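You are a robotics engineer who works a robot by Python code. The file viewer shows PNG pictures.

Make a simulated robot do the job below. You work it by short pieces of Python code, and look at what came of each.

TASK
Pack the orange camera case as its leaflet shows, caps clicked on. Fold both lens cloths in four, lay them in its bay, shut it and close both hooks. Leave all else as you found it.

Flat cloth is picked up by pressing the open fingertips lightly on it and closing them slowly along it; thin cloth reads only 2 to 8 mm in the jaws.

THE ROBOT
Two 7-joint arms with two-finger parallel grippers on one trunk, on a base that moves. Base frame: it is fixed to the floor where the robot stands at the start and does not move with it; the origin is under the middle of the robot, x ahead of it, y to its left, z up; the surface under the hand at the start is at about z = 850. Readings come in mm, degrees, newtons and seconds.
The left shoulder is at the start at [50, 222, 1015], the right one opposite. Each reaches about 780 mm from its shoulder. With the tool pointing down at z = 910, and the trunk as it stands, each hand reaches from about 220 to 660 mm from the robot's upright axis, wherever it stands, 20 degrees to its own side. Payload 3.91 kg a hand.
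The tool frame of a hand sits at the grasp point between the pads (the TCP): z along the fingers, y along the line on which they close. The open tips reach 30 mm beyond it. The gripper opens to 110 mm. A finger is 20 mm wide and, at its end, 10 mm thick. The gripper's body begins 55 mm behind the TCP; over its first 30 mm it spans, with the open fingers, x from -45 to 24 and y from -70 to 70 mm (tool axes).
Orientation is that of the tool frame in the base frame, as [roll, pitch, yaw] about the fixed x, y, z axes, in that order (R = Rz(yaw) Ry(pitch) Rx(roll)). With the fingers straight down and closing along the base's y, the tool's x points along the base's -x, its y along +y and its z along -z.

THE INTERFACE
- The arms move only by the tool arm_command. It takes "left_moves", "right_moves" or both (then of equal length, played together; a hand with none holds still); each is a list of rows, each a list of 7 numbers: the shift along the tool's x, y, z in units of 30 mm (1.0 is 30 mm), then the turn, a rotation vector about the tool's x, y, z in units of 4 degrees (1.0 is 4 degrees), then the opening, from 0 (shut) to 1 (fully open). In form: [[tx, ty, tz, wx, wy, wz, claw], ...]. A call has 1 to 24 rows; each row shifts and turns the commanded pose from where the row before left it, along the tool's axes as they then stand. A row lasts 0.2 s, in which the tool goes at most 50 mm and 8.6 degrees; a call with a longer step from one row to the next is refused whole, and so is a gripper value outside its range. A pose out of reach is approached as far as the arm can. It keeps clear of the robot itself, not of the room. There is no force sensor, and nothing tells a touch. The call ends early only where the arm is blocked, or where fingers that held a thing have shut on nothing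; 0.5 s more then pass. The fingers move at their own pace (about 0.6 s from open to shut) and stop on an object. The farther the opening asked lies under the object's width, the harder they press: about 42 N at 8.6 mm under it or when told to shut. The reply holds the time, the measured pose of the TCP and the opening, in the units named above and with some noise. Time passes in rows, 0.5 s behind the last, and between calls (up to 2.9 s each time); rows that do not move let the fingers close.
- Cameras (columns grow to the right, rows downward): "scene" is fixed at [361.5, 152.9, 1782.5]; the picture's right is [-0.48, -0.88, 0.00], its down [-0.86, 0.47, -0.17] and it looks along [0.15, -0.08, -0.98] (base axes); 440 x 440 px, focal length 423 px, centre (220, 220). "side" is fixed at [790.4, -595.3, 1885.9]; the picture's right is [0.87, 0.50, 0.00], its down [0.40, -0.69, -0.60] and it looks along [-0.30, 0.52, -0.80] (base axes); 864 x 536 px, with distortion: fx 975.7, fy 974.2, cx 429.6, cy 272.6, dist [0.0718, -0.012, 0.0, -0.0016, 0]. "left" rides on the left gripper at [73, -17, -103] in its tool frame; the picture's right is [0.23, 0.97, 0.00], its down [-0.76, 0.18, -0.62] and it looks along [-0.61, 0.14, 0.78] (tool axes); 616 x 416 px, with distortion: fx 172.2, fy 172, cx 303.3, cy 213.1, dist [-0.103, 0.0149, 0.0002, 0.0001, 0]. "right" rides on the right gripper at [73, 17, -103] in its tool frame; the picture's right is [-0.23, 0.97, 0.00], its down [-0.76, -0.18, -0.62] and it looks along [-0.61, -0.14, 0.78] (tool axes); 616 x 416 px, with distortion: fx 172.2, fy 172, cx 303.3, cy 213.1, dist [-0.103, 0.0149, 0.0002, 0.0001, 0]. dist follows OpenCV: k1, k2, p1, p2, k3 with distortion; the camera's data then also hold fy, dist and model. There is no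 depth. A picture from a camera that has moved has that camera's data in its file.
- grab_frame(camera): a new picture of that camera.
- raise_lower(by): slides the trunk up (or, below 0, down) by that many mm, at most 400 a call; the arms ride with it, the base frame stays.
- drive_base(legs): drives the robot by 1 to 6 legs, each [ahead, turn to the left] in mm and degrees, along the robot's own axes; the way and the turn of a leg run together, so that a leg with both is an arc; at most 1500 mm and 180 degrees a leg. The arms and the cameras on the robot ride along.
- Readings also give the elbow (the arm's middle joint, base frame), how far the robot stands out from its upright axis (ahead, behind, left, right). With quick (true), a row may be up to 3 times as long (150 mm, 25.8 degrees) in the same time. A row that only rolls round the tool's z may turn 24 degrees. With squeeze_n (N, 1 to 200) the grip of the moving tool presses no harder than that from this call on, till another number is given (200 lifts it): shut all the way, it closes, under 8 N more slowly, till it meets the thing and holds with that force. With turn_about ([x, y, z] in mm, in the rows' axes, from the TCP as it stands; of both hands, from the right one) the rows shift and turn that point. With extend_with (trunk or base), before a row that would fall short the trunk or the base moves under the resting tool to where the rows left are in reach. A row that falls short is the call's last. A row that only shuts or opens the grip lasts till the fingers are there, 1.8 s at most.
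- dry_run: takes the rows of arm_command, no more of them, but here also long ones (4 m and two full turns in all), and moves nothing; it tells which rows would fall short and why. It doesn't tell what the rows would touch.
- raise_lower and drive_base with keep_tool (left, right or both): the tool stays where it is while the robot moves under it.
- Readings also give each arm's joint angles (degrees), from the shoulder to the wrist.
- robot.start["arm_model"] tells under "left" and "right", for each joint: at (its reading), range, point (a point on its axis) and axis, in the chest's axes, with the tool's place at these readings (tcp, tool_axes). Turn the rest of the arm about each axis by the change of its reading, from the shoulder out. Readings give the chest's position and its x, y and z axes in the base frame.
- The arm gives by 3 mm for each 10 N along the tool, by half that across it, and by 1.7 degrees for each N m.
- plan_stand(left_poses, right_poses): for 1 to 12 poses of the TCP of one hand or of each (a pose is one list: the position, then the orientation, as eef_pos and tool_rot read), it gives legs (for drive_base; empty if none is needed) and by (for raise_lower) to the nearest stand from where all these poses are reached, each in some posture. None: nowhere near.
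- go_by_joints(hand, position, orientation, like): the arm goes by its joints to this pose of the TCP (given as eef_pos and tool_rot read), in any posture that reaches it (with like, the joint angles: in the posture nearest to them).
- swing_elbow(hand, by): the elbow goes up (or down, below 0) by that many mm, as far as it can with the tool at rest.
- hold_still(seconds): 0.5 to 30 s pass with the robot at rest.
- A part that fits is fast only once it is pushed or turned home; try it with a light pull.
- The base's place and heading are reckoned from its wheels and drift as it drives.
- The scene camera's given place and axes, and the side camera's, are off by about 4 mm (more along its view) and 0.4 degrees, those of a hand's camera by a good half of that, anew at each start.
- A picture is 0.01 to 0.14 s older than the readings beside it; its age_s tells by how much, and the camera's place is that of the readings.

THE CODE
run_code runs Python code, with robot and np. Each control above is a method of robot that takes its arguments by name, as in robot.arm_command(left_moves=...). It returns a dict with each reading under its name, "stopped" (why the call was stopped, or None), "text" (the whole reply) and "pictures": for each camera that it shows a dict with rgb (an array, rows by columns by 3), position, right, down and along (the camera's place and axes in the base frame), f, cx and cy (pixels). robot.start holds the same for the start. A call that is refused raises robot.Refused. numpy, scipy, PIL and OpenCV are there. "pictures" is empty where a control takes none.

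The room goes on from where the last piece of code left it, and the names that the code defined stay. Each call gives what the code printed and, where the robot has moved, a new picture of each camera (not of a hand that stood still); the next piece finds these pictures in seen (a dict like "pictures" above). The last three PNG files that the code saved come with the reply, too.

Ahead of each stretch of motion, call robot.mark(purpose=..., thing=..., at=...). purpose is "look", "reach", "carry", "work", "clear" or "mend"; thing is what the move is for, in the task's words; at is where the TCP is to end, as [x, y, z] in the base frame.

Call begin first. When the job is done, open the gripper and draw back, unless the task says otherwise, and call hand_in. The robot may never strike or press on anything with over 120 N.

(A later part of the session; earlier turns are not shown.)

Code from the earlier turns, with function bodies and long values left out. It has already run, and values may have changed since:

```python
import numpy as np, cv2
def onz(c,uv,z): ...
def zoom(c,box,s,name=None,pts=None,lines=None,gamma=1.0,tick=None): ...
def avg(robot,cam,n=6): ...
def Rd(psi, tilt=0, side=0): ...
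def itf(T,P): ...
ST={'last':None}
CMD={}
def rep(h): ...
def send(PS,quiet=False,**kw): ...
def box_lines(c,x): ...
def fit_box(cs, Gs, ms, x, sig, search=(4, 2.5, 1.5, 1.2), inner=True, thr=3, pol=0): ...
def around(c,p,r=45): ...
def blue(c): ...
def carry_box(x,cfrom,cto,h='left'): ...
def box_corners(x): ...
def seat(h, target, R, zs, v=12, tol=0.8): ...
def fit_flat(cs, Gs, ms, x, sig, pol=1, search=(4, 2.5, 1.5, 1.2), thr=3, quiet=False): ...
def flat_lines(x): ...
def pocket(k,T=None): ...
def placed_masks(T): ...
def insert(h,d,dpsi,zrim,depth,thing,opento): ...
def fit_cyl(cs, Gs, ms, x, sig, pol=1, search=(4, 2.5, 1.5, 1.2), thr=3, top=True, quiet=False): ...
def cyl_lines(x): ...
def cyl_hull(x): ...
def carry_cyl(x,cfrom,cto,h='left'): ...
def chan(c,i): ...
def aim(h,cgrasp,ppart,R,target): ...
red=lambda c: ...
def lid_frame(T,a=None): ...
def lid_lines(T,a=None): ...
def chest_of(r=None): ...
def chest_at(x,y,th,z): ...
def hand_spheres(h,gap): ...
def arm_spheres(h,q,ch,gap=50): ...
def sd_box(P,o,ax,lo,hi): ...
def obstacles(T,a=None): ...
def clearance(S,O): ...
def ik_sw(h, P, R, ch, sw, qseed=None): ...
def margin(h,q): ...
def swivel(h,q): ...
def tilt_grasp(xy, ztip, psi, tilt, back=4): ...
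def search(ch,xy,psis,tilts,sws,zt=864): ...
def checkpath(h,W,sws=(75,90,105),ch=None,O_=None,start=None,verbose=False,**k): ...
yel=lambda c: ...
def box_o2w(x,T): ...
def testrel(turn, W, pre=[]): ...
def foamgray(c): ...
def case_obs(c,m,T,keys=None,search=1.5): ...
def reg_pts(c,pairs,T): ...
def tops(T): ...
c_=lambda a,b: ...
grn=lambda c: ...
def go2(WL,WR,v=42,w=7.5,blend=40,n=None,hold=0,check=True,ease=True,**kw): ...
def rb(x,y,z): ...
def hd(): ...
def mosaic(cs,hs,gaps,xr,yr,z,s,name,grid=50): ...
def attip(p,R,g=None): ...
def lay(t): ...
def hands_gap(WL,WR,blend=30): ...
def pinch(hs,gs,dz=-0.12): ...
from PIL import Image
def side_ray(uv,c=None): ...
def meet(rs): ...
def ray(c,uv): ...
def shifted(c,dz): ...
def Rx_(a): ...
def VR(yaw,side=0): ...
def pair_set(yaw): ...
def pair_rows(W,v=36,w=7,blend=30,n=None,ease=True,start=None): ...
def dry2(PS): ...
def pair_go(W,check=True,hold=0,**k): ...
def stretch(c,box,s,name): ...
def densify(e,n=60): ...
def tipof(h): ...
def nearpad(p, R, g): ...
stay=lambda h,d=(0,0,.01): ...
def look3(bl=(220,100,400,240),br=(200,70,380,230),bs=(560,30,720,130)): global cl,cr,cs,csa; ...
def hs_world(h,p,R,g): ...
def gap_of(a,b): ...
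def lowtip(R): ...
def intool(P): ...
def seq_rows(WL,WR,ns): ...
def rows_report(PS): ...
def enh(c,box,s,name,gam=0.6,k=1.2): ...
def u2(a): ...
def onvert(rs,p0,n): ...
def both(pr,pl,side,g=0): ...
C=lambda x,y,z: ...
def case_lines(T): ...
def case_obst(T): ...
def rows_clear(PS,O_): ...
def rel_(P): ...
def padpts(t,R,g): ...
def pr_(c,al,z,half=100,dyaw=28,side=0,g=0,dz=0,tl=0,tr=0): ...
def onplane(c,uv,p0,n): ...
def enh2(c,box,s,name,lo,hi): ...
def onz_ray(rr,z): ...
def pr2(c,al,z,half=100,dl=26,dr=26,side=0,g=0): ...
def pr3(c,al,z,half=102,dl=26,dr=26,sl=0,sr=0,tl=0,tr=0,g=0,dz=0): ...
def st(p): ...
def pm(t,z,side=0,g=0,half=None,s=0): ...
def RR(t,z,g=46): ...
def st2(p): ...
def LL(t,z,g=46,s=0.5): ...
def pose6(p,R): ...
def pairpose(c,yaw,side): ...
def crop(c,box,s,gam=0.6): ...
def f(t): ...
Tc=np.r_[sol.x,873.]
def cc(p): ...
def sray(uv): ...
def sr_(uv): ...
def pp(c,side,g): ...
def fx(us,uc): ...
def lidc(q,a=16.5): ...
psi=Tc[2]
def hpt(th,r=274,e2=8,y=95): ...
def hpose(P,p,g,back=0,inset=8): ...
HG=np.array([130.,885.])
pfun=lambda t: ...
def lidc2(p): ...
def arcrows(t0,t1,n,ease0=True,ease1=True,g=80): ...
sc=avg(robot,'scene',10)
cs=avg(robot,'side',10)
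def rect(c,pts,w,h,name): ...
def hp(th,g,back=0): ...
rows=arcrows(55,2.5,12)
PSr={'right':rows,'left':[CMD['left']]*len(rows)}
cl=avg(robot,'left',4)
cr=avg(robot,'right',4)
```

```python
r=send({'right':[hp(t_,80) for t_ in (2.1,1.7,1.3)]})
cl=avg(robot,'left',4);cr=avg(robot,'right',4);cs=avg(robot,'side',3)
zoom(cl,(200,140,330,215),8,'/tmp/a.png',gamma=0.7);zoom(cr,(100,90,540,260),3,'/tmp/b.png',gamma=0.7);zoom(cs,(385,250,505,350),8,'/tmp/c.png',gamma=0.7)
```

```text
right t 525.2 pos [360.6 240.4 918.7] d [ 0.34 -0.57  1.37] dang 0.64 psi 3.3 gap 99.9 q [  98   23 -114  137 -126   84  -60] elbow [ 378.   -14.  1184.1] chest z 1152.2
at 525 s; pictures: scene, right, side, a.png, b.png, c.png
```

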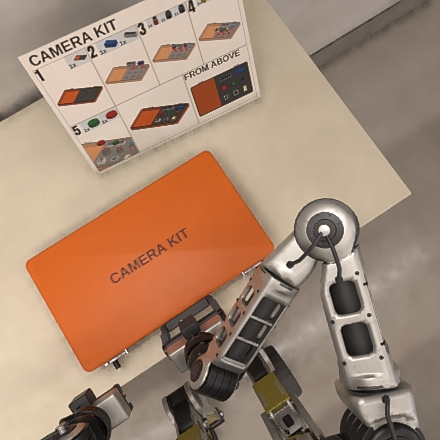

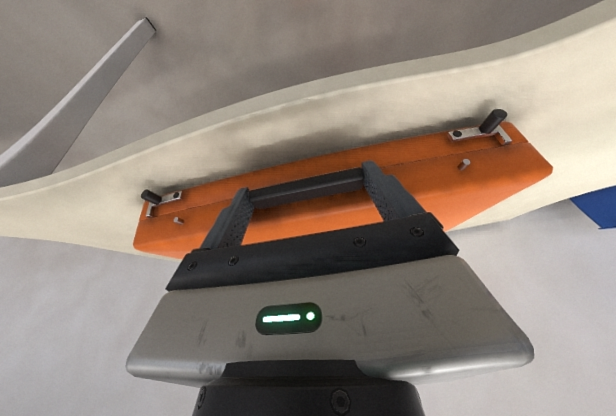

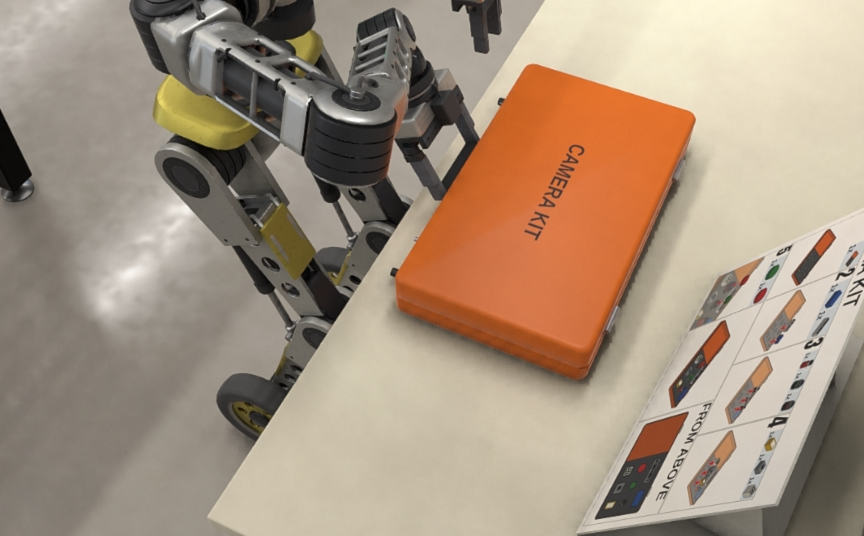

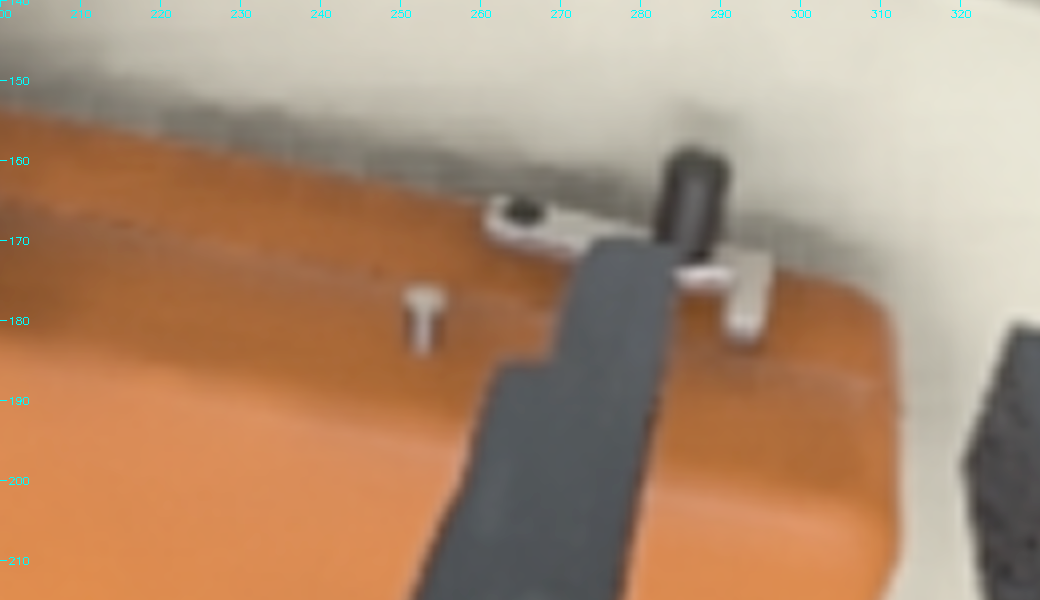

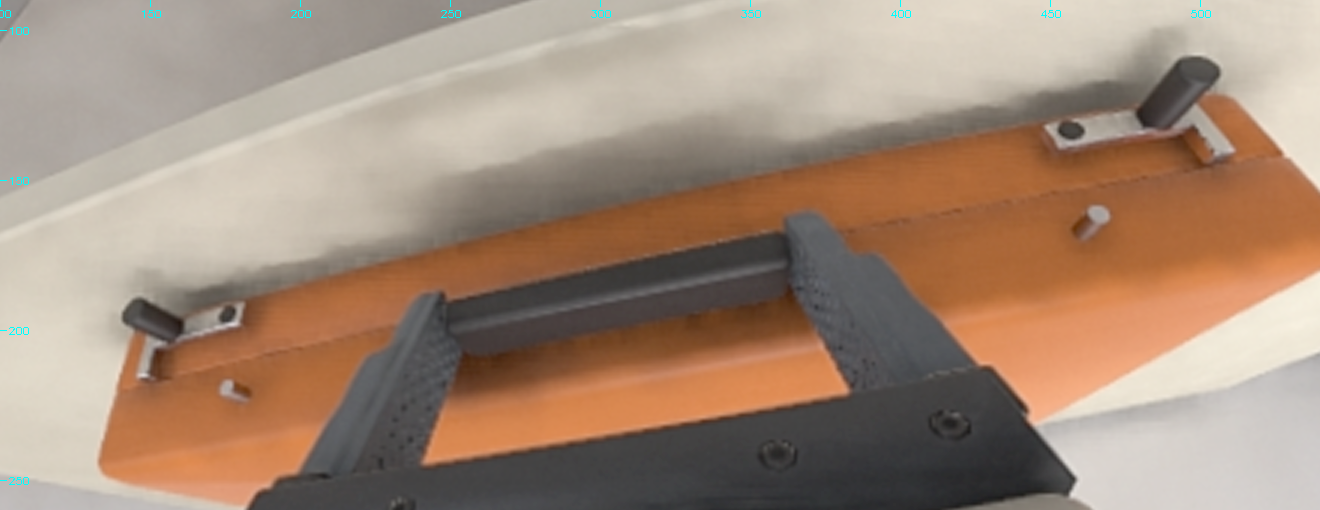

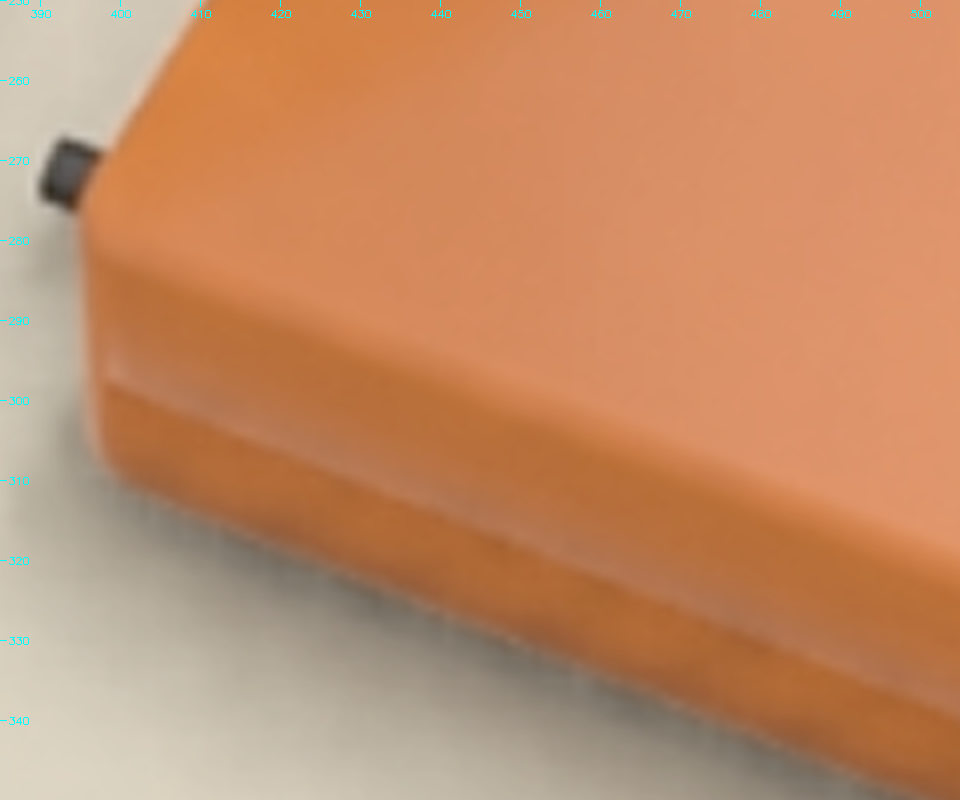

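```python
cl=avg(robot,'left',10);cr=avg(robot,'right',10);crK0=cr;clK0=cl
def ccf(p): q=itf(Tc,np.array(p));return np.round([q[0],q[1],p[2]],1)
FL={'pivot':((265.5,166.5),(457,133.3)),'knob':((287,161.3),(499,113)),'pin':((253,177),(466,161.7)),'barb':((293,180.8),(506.5,140.5))}
KL={}
for k,(a,b) in FL.items():
    p,e=meet([ray(cl,a),ray(cr,b)]);KL[k]=ccf(p);print(k,KL[k],e)
FR={'pivot':(175.7,194.3),'knob':(144.5,193.5),'pin':(175,219),'barb':(148.5,214)}
for k,uv in FR.items():
    print('R',k,ccf(onz(cr,uv,KL[k][2])),ccf(onplane(cr,uv,C(KL[k][0],0,870),u2(Tc[2]-0.6))))
zoom(cr,(435,100,525,180),12,'/tmp/a.png',gamma=0.7);zoom(cr,(130,180,200,235),15,'/tmp/b.png',gamma=0.7);zoom(cl,(240,150,305,195),16,'/tmp/c.png',gamma=0.7)
```

```text
pivot [-137.2  244.7  864. ] [0.3, 0.3]
knob [-153.3  273.4  864.1] [0.3, 0.3]
pin [-139.6  234.9  897.1] [0.6, 0.6]
barb [-134.4  286.5  880. ] [0.0, 0.0]
R pivot [-138.6  -54.2  864. ] [-137.8  -55.2  863.3]
R knob [-154.5  -83.9  864.1] [-154.2  -84.6  863.8]
R pin [-140.2  -45.3  897.1] [-140.1  -45.5  897. ]
R barb [-136.6  -95.5  880. ] [-135.4  -97.3  879.2]
at 525 s; pictures: a.png, b.png, c.png
```

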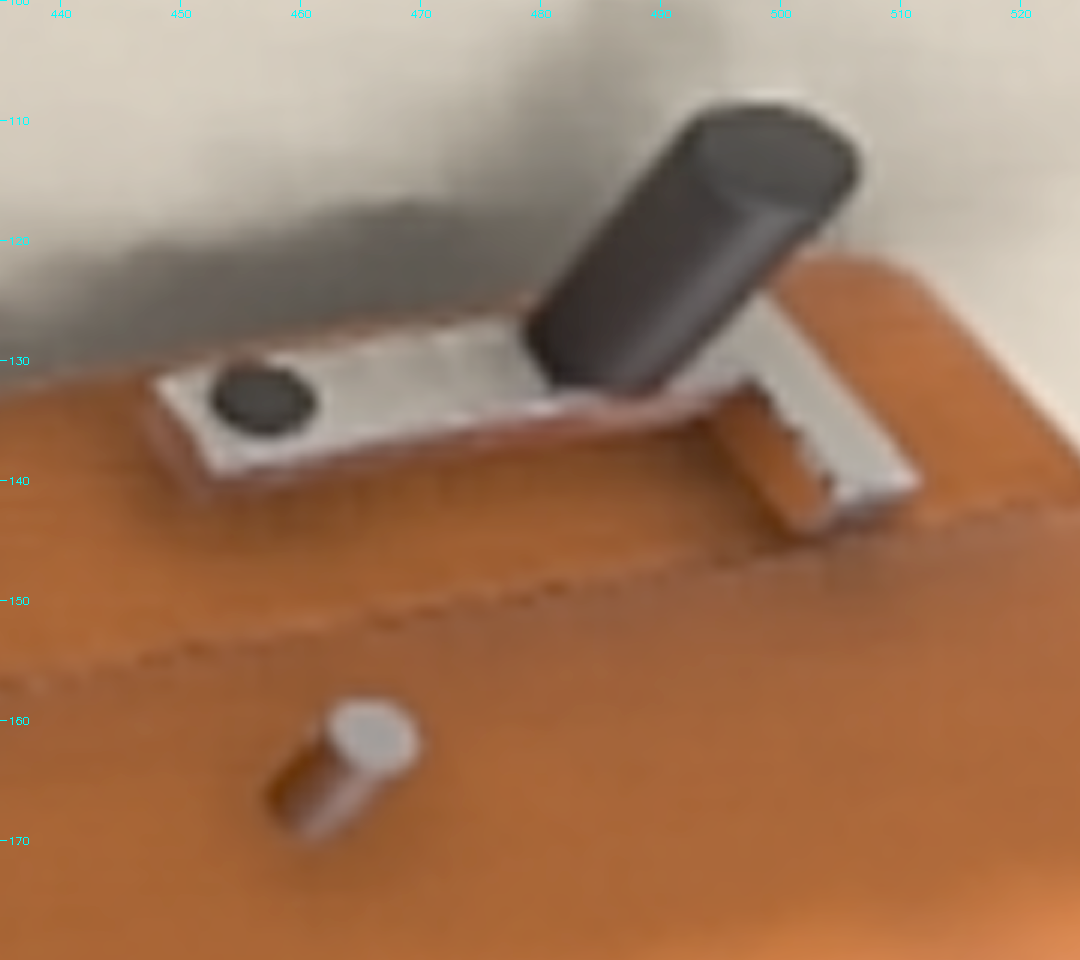

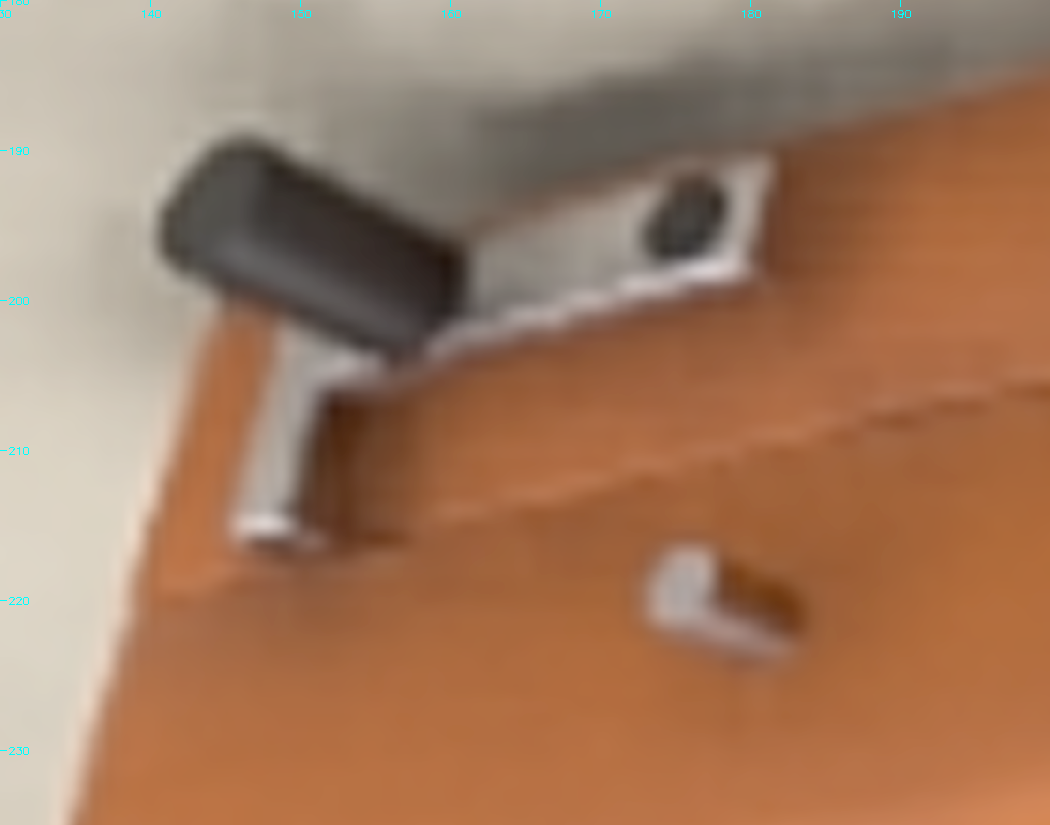

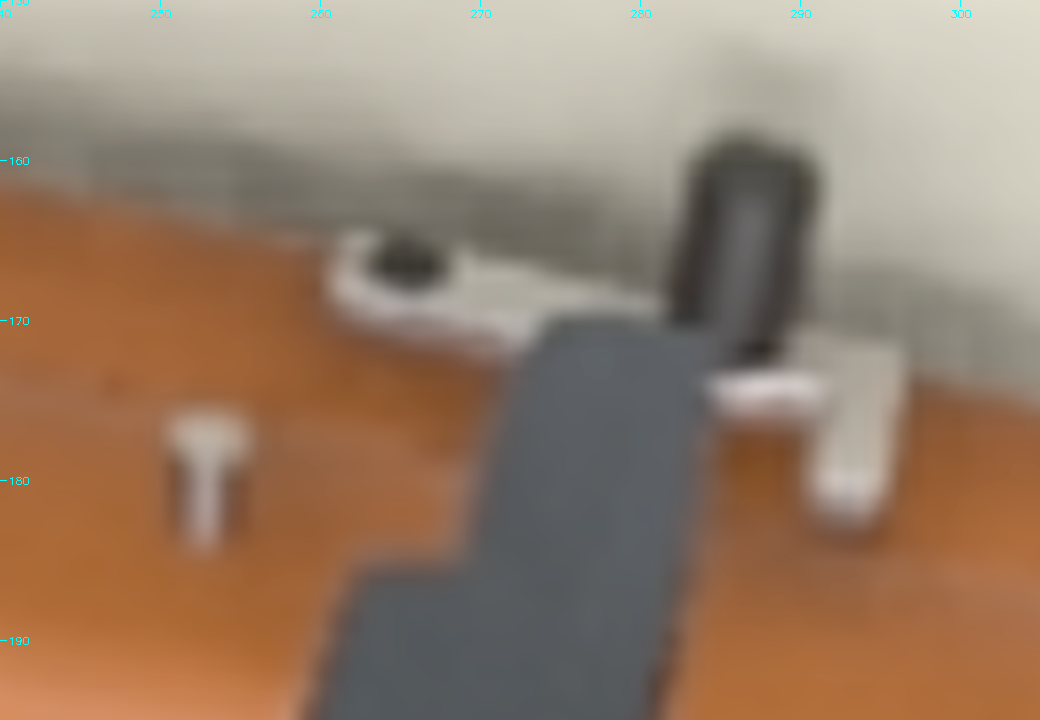

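```python
psi=3.2;Rk=Rd(psi,15,0)
HK={'left':dict(y=244.7,z=864.0,sg=1,x=-152.6),'right':dict(y=-54.7,z=864.0,sg=-1,x=-153.6)}
def kp(h,th,g,back=0,r=29.0):
    k=HK[h];t_=np.radians(th);P=C(k['x'],k['y']+k['sg']*r*np.cos(t_),k['z']+r*np.sin(t_));return attip(P+(7.2-back)*Rk[:,2],Rk,g)
p0,R0,_=CMD['right']
robot.mark(purpose='clear',thing='lid of the camera case, let go of its handle',at=[float(v) for v in p0-30*R0[:,2]])
WR=[(p0-32*R0[:,2],R0,110),attip(C(-172,20,925),Rd(psi,18,0),70),kp('right',0,30,45),kp('right',0,30,28)]
WL=[attip(C(-178,285,940),Rd(psi,10,0),34),attip(C(-170,278,922),Rd(psi,13,0),32),kp('left',0,30,45),kp('left',0,30,28)]
PS=seq_rows(WL+[kp('left',a,30) for a in (0,30,60,90)],WR+[kp('right',a,30) for a in (0,30,60,90)],[2,4,4,2,2,2,2,2]);t_=dry2(PS);print(t_[:300],[round(gap_of(a,b)[0]) for a,b in zip(PS['left'],PS['right'])])
if 'every row' in t_:
    r=send({'right':[(p0+[0,0,1.2],R0,110)]})
    robot.mark(purpose='reach',thing='both hooks, by their knobs',at=[float(v) for v in WR[-1][0]])
    r=go2(WL,WR,v=32,blend=18)
    cl=avg(robot,'left',6);cr=avg(robot,'right',6)
    zoom(cl,(230,120,380,230),7,'/tmp/a.png',gamma=0.7,pts=[C(*KL[k]) for k in KL]);zoom(cr,(230,120,380,230),7,'/tmp/b.png',gamma=0.7,pts=[C(-138.2,-54.7,864),C(-154.3,-84.2,864),C(-140.2,-45.4,897)])
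```

```text
right hand would fall short: row 5, 6, 7, 8, 9 (row 5: joint 4 at its end (1 is at the shoulder); short by 19.0 mm and 2.0 degrees; another posture of the arm reaches the last pose; with extend_with the robot looks for a place from which the rows are in reach) [50, 42, 59, 77, 93, 110, 135, 160, 185, 209, 209, 209, 209, 209, 206, 202, 191, 180, 166, 151]
at 525 s; pictures: scene, side
```

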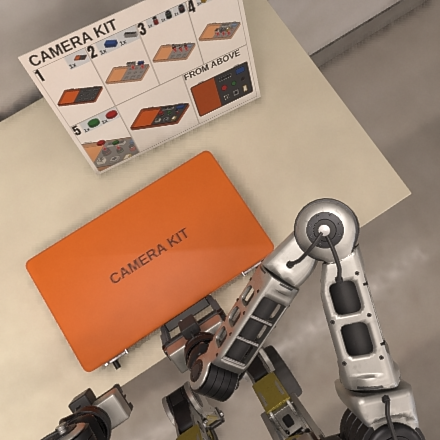

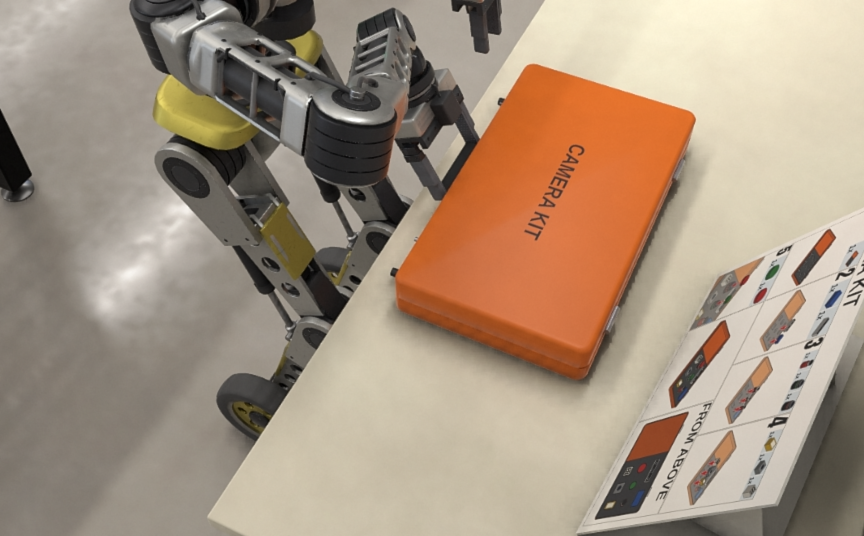

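```python
Rk=Rd(psi,6,0);HK['left']['x']=-152.3;HK['right']['x']=-153.2
WR=[(p0-32*R0[:,2],R0,110),attip(C(-160,30,928),Rd(psi,10,0),75),kp('right',0,30,52),kp('right',0,30,28)]
WL=[attip(C(-178,290,945),Rd(psi,8,0),34),attip(C(-168,282,928),Rd(psi,7,0),32),kp('left',0,30,52),kp('left',0,30,28)]
PS=seq_rows(WL+[kp('left',a,30) for a in (0,30,60,90)],WR+[kp('right',a,30) for a in (0,30,60,90)],[2,4,4,2,2,2,2,2]);t_=dry2(PS);print(t_[:300],[round(gap_of(a,b)[0]) for a,b in zip(PS['left'],PS['right'])])
if 'every row' in t_:
    r=send({'right':[(p0+[0,0,1.2],R0,110)]})
    robot.mark(purpose='reach',thing='both hooks, by their knobs',at=[float(v) for v in WR[-1][0]])
    PS=seq_rows(WL,WR,[2,4,4,2]);r=send(PS)
    cl=avg(robot,'left',6);cr=avg(robot,'right',6)
    zoom(cl,(230,120,380,230),7,'/tmp/a.png',gamma=0.7,pts=[C(*KL[k]) for k in KL]);zoom(cr,(230,120,380,230),7,'/tmp/b.png',gamma=0.7,pts=[C(-138.2,-54.7,864),C(-154.3,-84.2,864),C(-140.2,-45.4,897)])
```

```text
every row is in reach [53, 47, 61, 76, 90, 104, 130, 157, 183, 209, 209, 209, 209, 209, 206, 202, 191, 180, 166, 151]
right t 525.9 pos [359.7 241.1 918.7] d [-0.56  0.13  0.17] dang 0.14 psi 3.4 gap 109.9 q [  98   23 -113  137 -125   84  -60] elbow [ 378.   -14.  1184.1] chest z 1152.0 
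left t 528.8 pos [347.6 418.7 914.1] d [ 0.05 -0.53 -0.42] dang 0.28 psi 3.2 gap 32.1 q [ 82  40 -93 131  74 -88  91] elbow [ 295.  703. 1117.] chest z 1151.6 
right t 528.8 pos [369.4  62.1 914.1] d [-0.67 -0.44 -0.42] dang 0.25 psi 3.3 gap 49.7 q [ 101   69 -114  135 -102   75 -113] elbow [ 230. -195. 1168.] chest z 1151.6
at 529 s; pictures: scene, right, left, side, a.png, b.png
```

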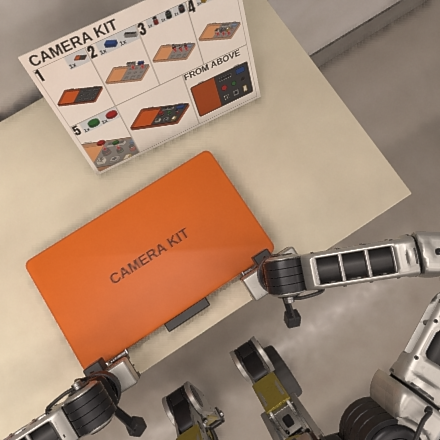

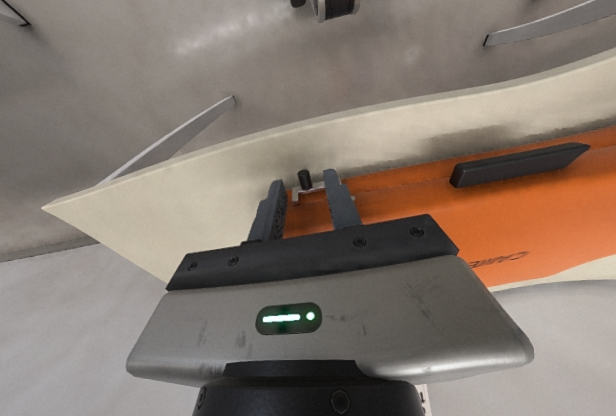

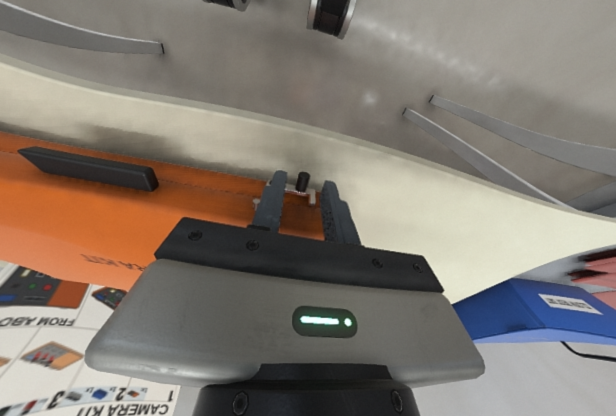

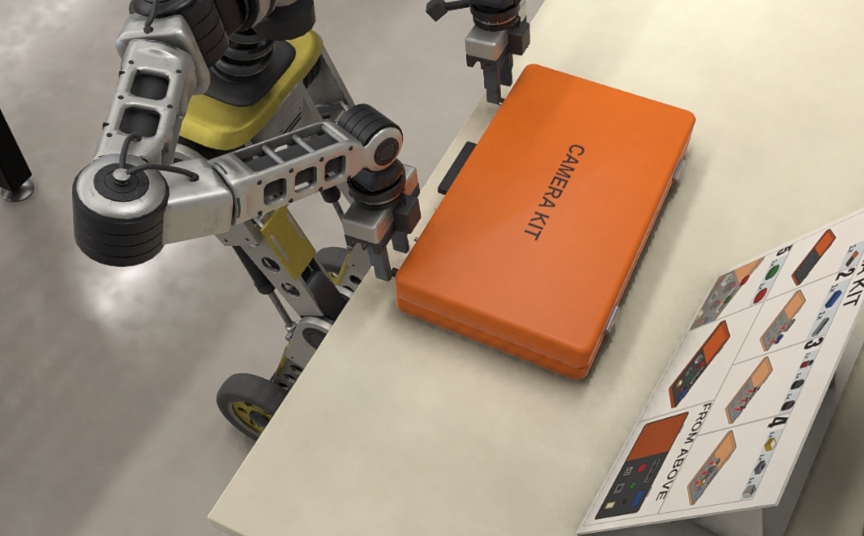

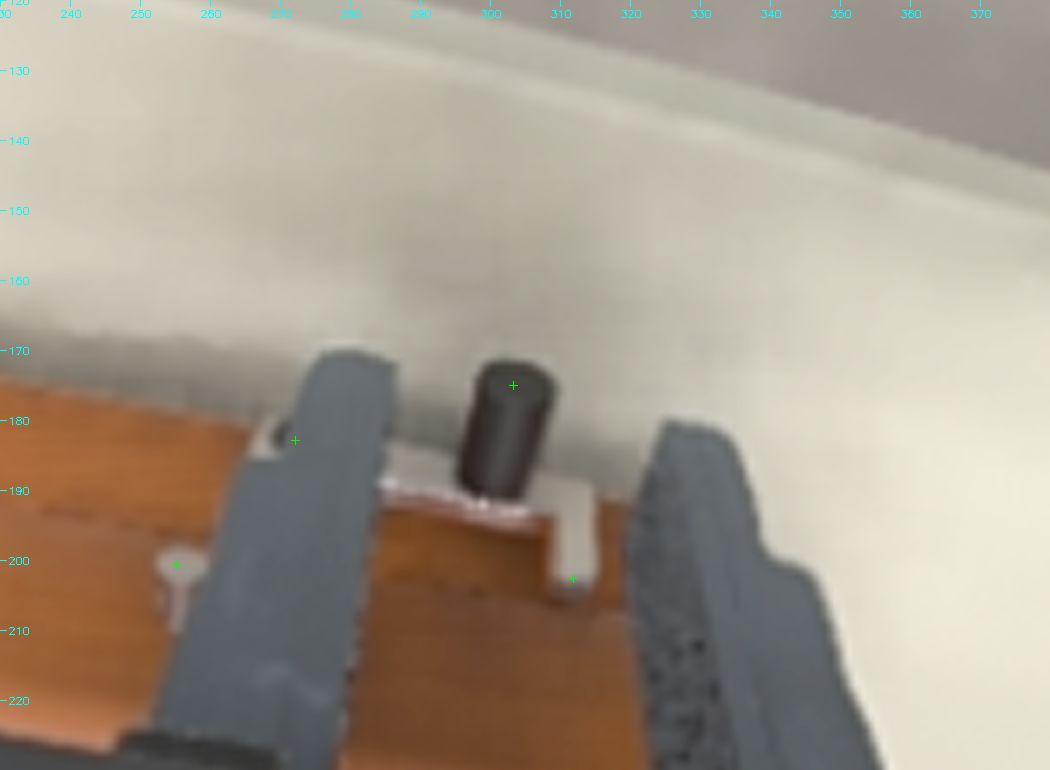

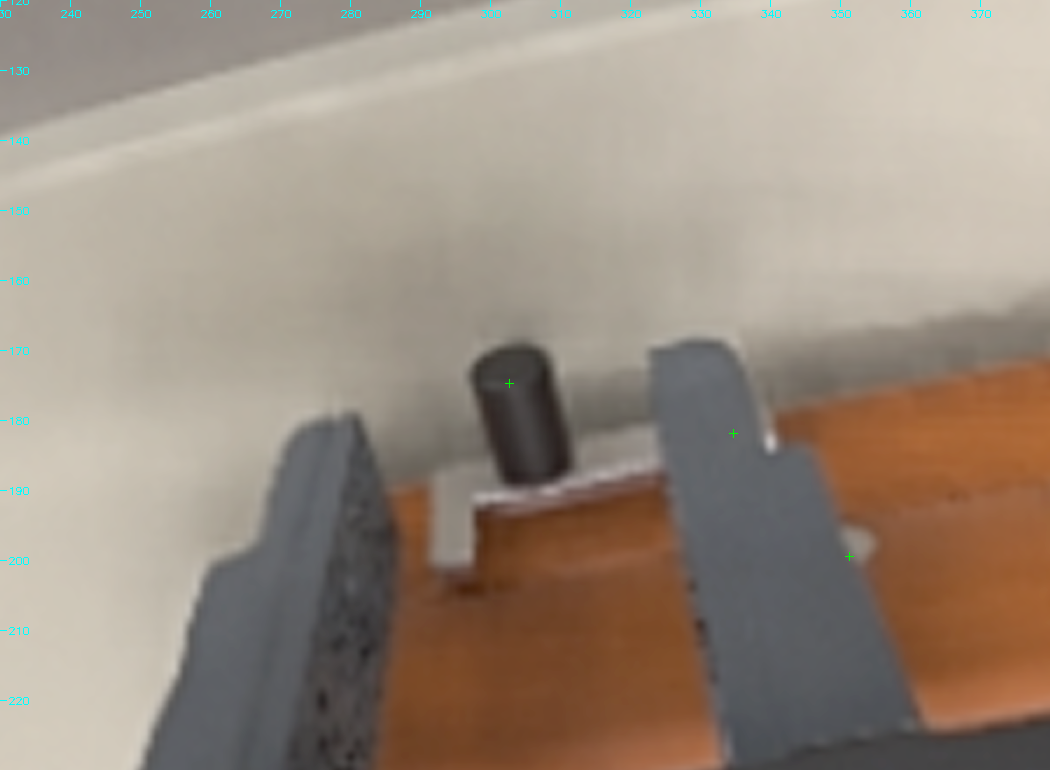

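```python
HK['right']['x']=-155.2;HK['right']['y']=-54.4
robot.mark(purpose='reach',thing='both hooks, by their knobs',at=[float(v) for v in kp('right',0,30)[0]])
r=send(seq_rows([kp('left',0,26,8),kp('left',0,22)],[kp('right',0,26,8),kp('right',0,22)],[2,2]))
robot.mark(purpose='work',thing='both hooks, grip the knobs',at=[float(v) for v in kp('right',0,30)[0]])
r=send({h:[kp(h,0,0)] for h in ('left','right')},squeeze_n=14)
cl=avg(robot,'left',4);cr=avg(robot,'right',4)
zoom(cl,(230,130,380,240),7,'/tmp/a.png',gamma=0.7);zoom(cr,(230,130,380,240),7,'/tmp/b.png',gamma=0.7)
```

```text
left t 530.6 pos [350.7 419.  887.2] d [ 0.23 -0.4   0.52] dang 0.20 psi 3.2 gap 22.1 q [ 80  40 -96 129  70 -85  90] elbow [ 294.  703. 1107.] chest z 1151.8 
right t 530.6 pos [370.9  62.2 886.8] d [-0.08 -0.67  0.12] dang 0.30 psi 3.4 gap 21.6 q [  97   68 -116  133 -107   71 -112] elbow [ 237. -191. 1159.] chest z 1151.8 
left t 532.0 pos [350.6 419.1 887.1] d [ 0.13 -0.3   0.42] dang 0.20 psi 3.2 gap 11.6 q [ 80  40 -96 129  70 -85  90] elbow [ 294.  703. 1107.] chest z 1151.8 
right t 532.0 pos [371.   61.7 886.8] d [ 0.02 -1.17  0.12] dang 0.23 psi 3.3 gap 11.6 q [  97   68 -116  133 -108   72 -112] elbow [ 236. -191. 1159.] chest z 1151.8
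at 532 s; pictures: scene, right, left, side, a.png, b.png
```

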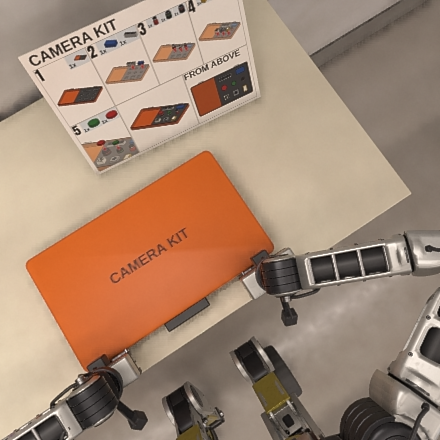

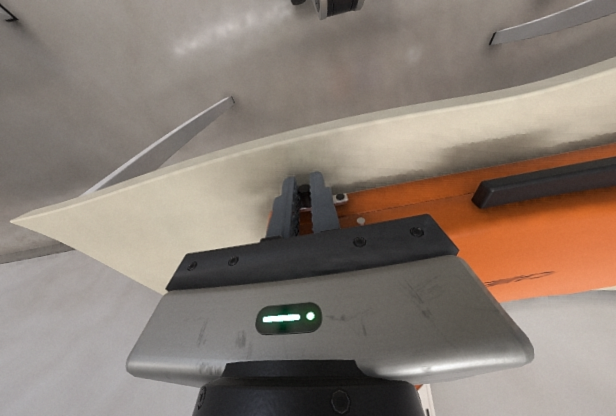

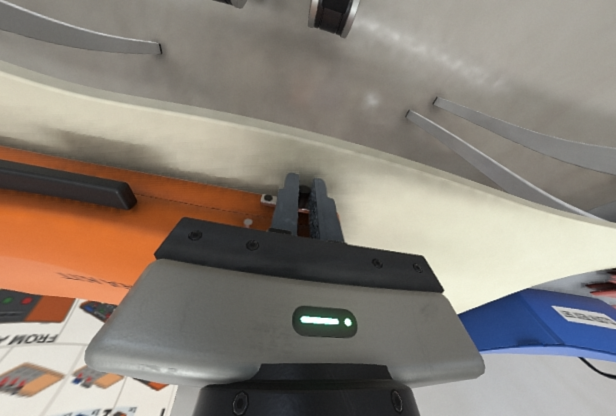

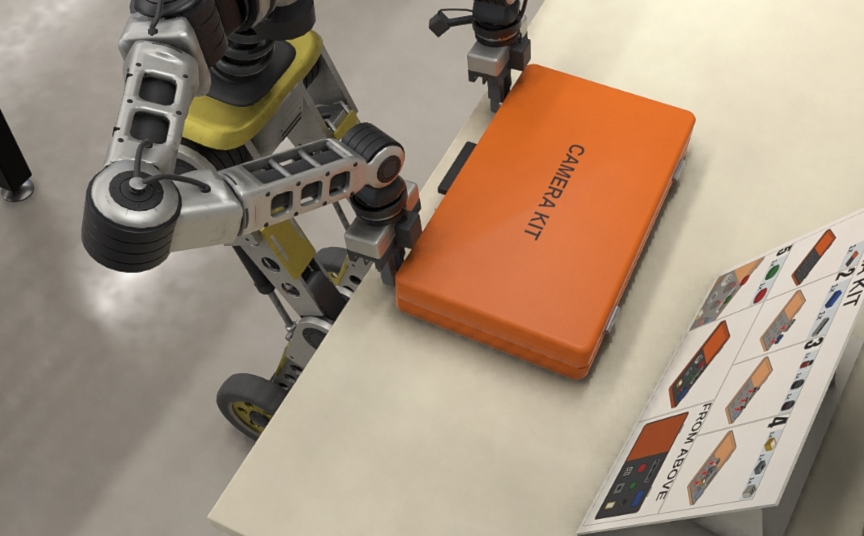

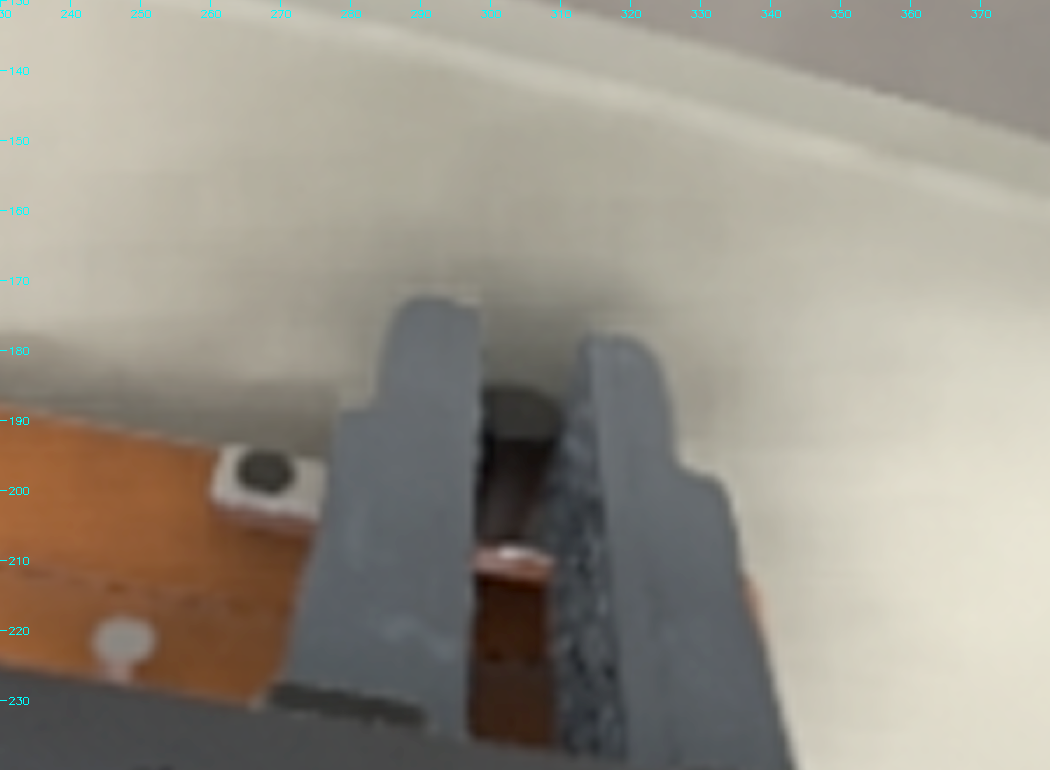

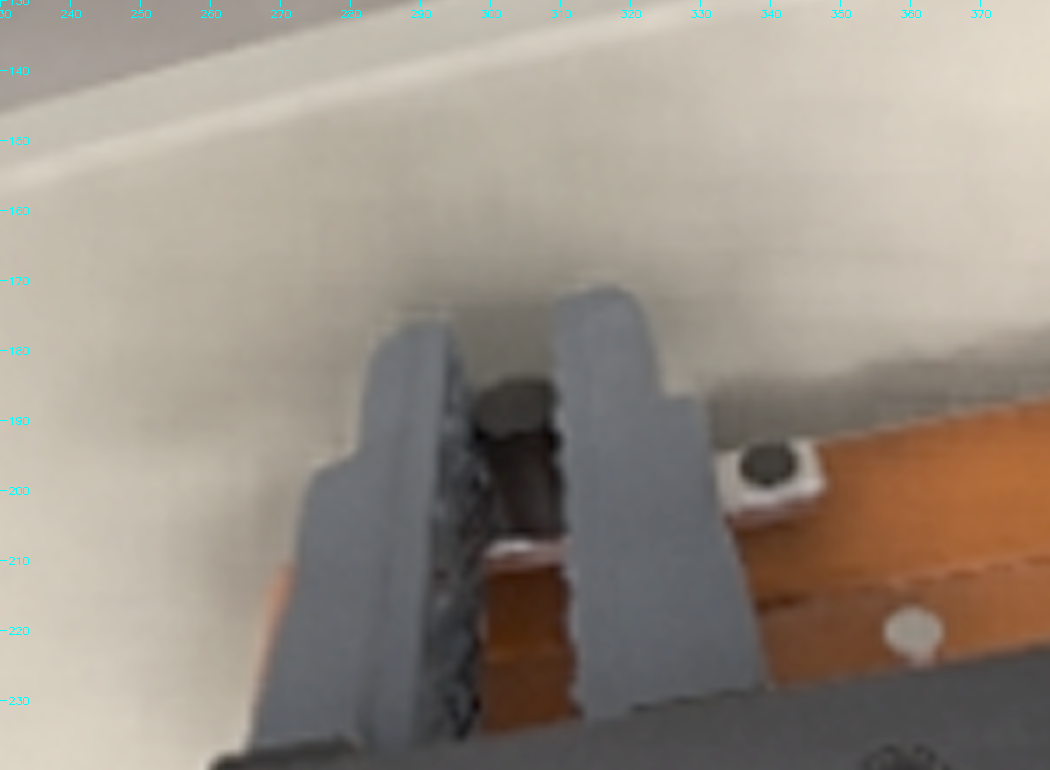

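```python
HK['right']['y']=-54.9
robot.mark(purpose='work',thing='both hooks, swing them over the pins',at=[float(v) for v in kp('right',90,0)[0]])
angs=[3,9,17,26,35,44,53,62,70,77,83,87,89]
r=send({h:[kp(h,a,0) for a in angs] for h in ('left','right')})
cl=avg(robot,'left',4);cr=avg(robot,'right',4);sc=avg(robot,'scene',3)
zoom(cl,(230,110,380,240),7,'/tmp/a.png',gamma=0.7);zoom(cr,(230,110,380,240),7,'/tmp/b.png',gamma=0.7)
```

```text
left t 534.9 pos [352.3 391.6 916.7] d [-0.04  0.64  1.03] dang 0.41 psi 3.2 gap 11.6 q [ 83  34 -93 127  75 -89  94] elbow [ 315.  677. 1118.] chest z 1151.3 
right t 534.9 pos [369.3  88.7 916.6] d [ 0.16 -2.11  0.93] dang 0.29 psi 3.3 gap 11.6 q [ 102   63 -114  135 -102   75 -106] elbow [ 258. -177. 1175.] chest z 1151.3
at 535 s; pictures: scene, right, left, side, a.png, b.png
```

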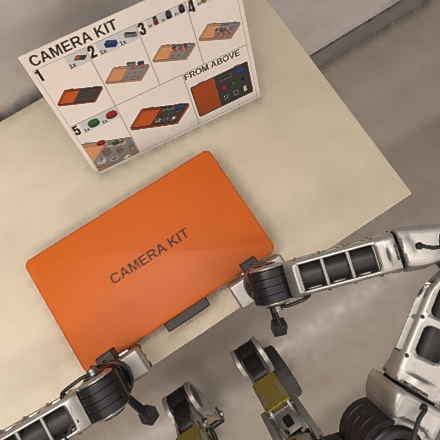

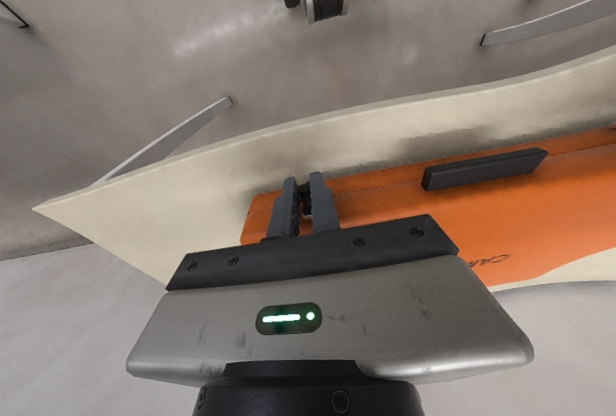

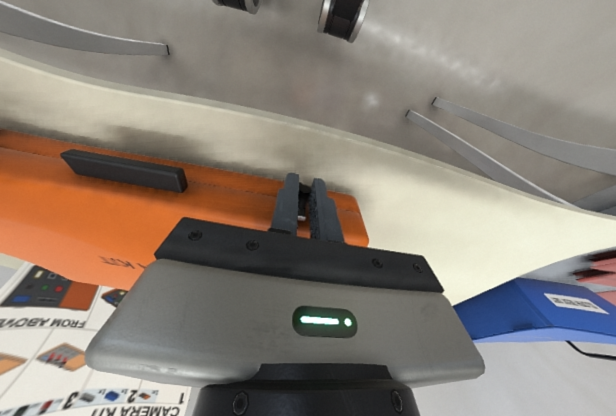

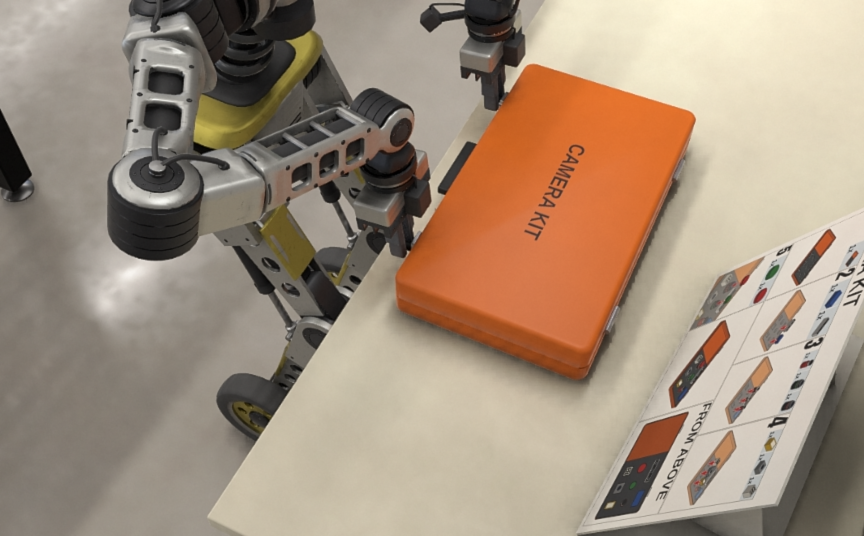

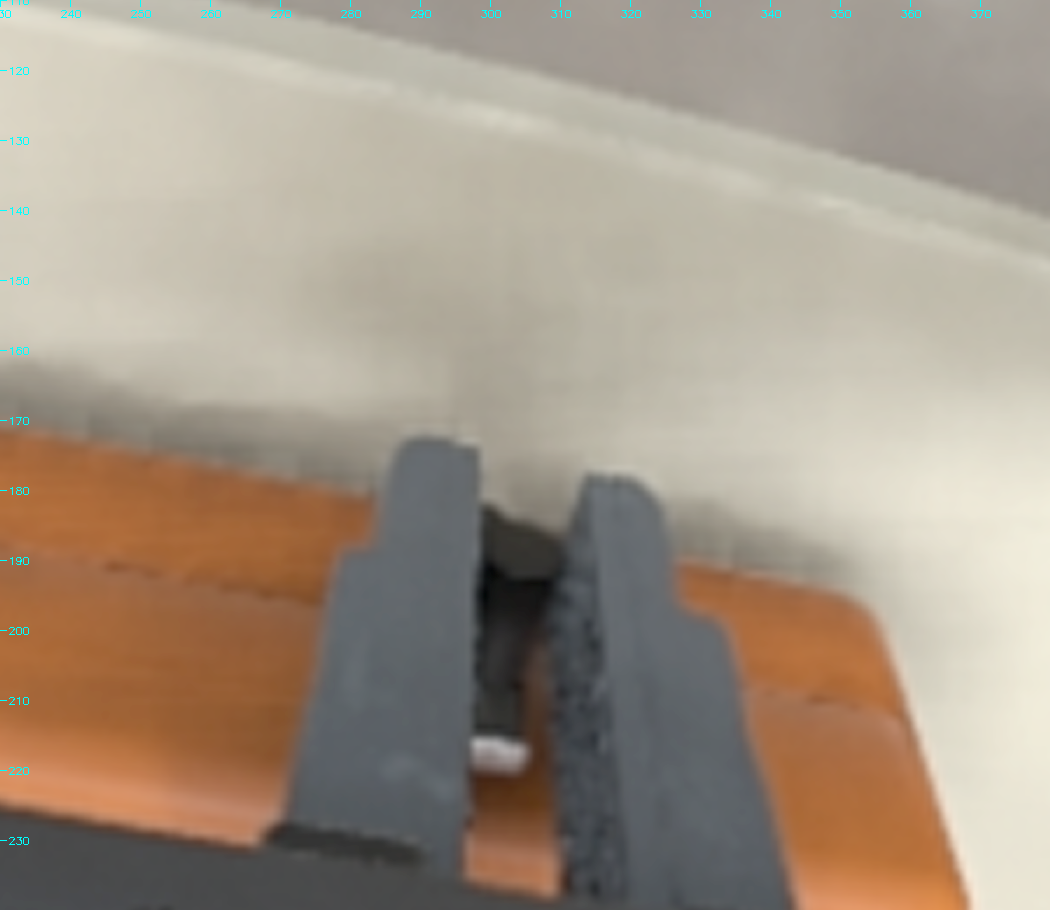

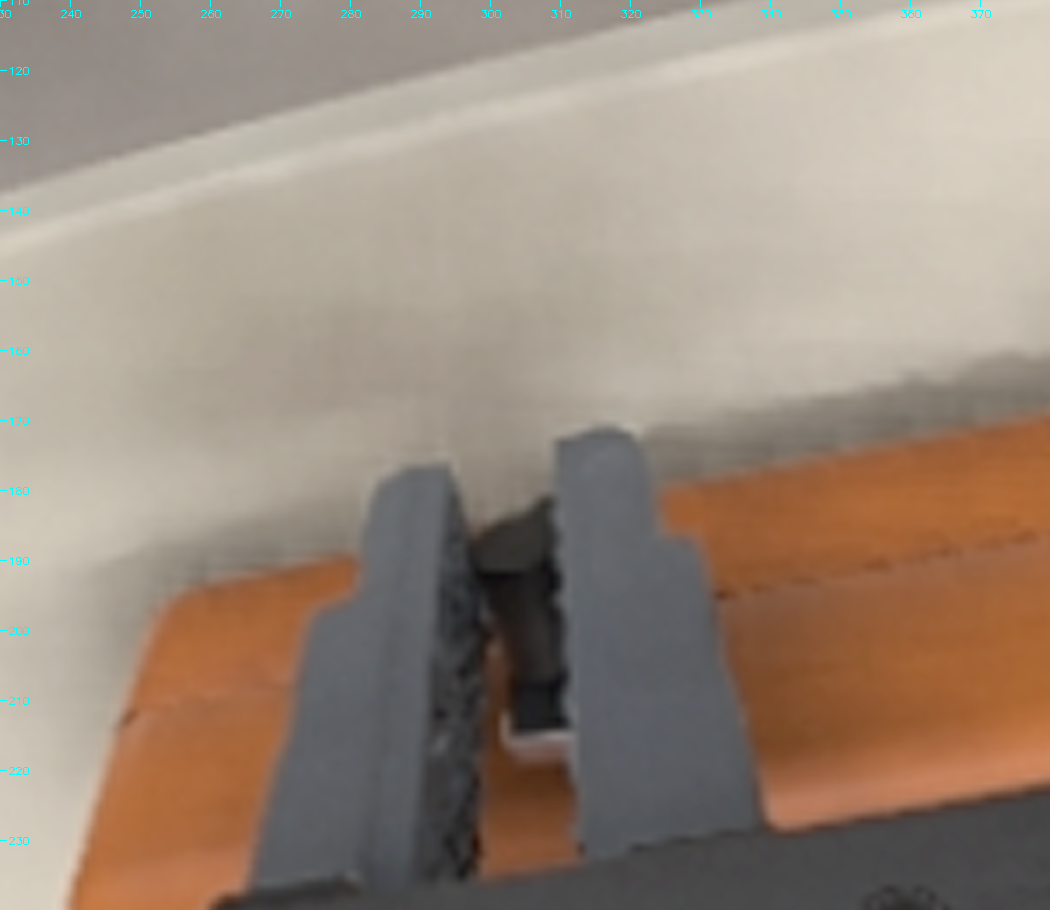

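```python
r=send({h:[kp(h,a,0) for a in (92,95)] for h in ('left','right')})
for h in ('left','right'): print(h,ccf(ST['last'][h+'_eef_pos']),ccf(CMD[h][0]))
```

```text
left t 535.7 pos [352.4 389.9 916.6] d [-0.14  1.96  1.04] dang 0.43 psi 3.3 gap 11.6 q [ 83  33 -93 127  75 -89  94] elbow [ 316.  675. 1117.] chest z 1151.4 
right t 535.7 pos [369.2  90.8 916.3] d [ 0.26 -3.03  0.74] dang 0.32 psi 3.2 gap 11.6 q [ 102   62 -114  135 -102   75 -106] elbow [ 261. -175. 1175.] chest z 1151.4 
left [-154.7  244.2  916.6] [-154.7  242.2  915.6]
right [-157.5  -55.4  916.3] [-157.6  -52.3  915.6]
at 536 s; pictures: scene, side
```

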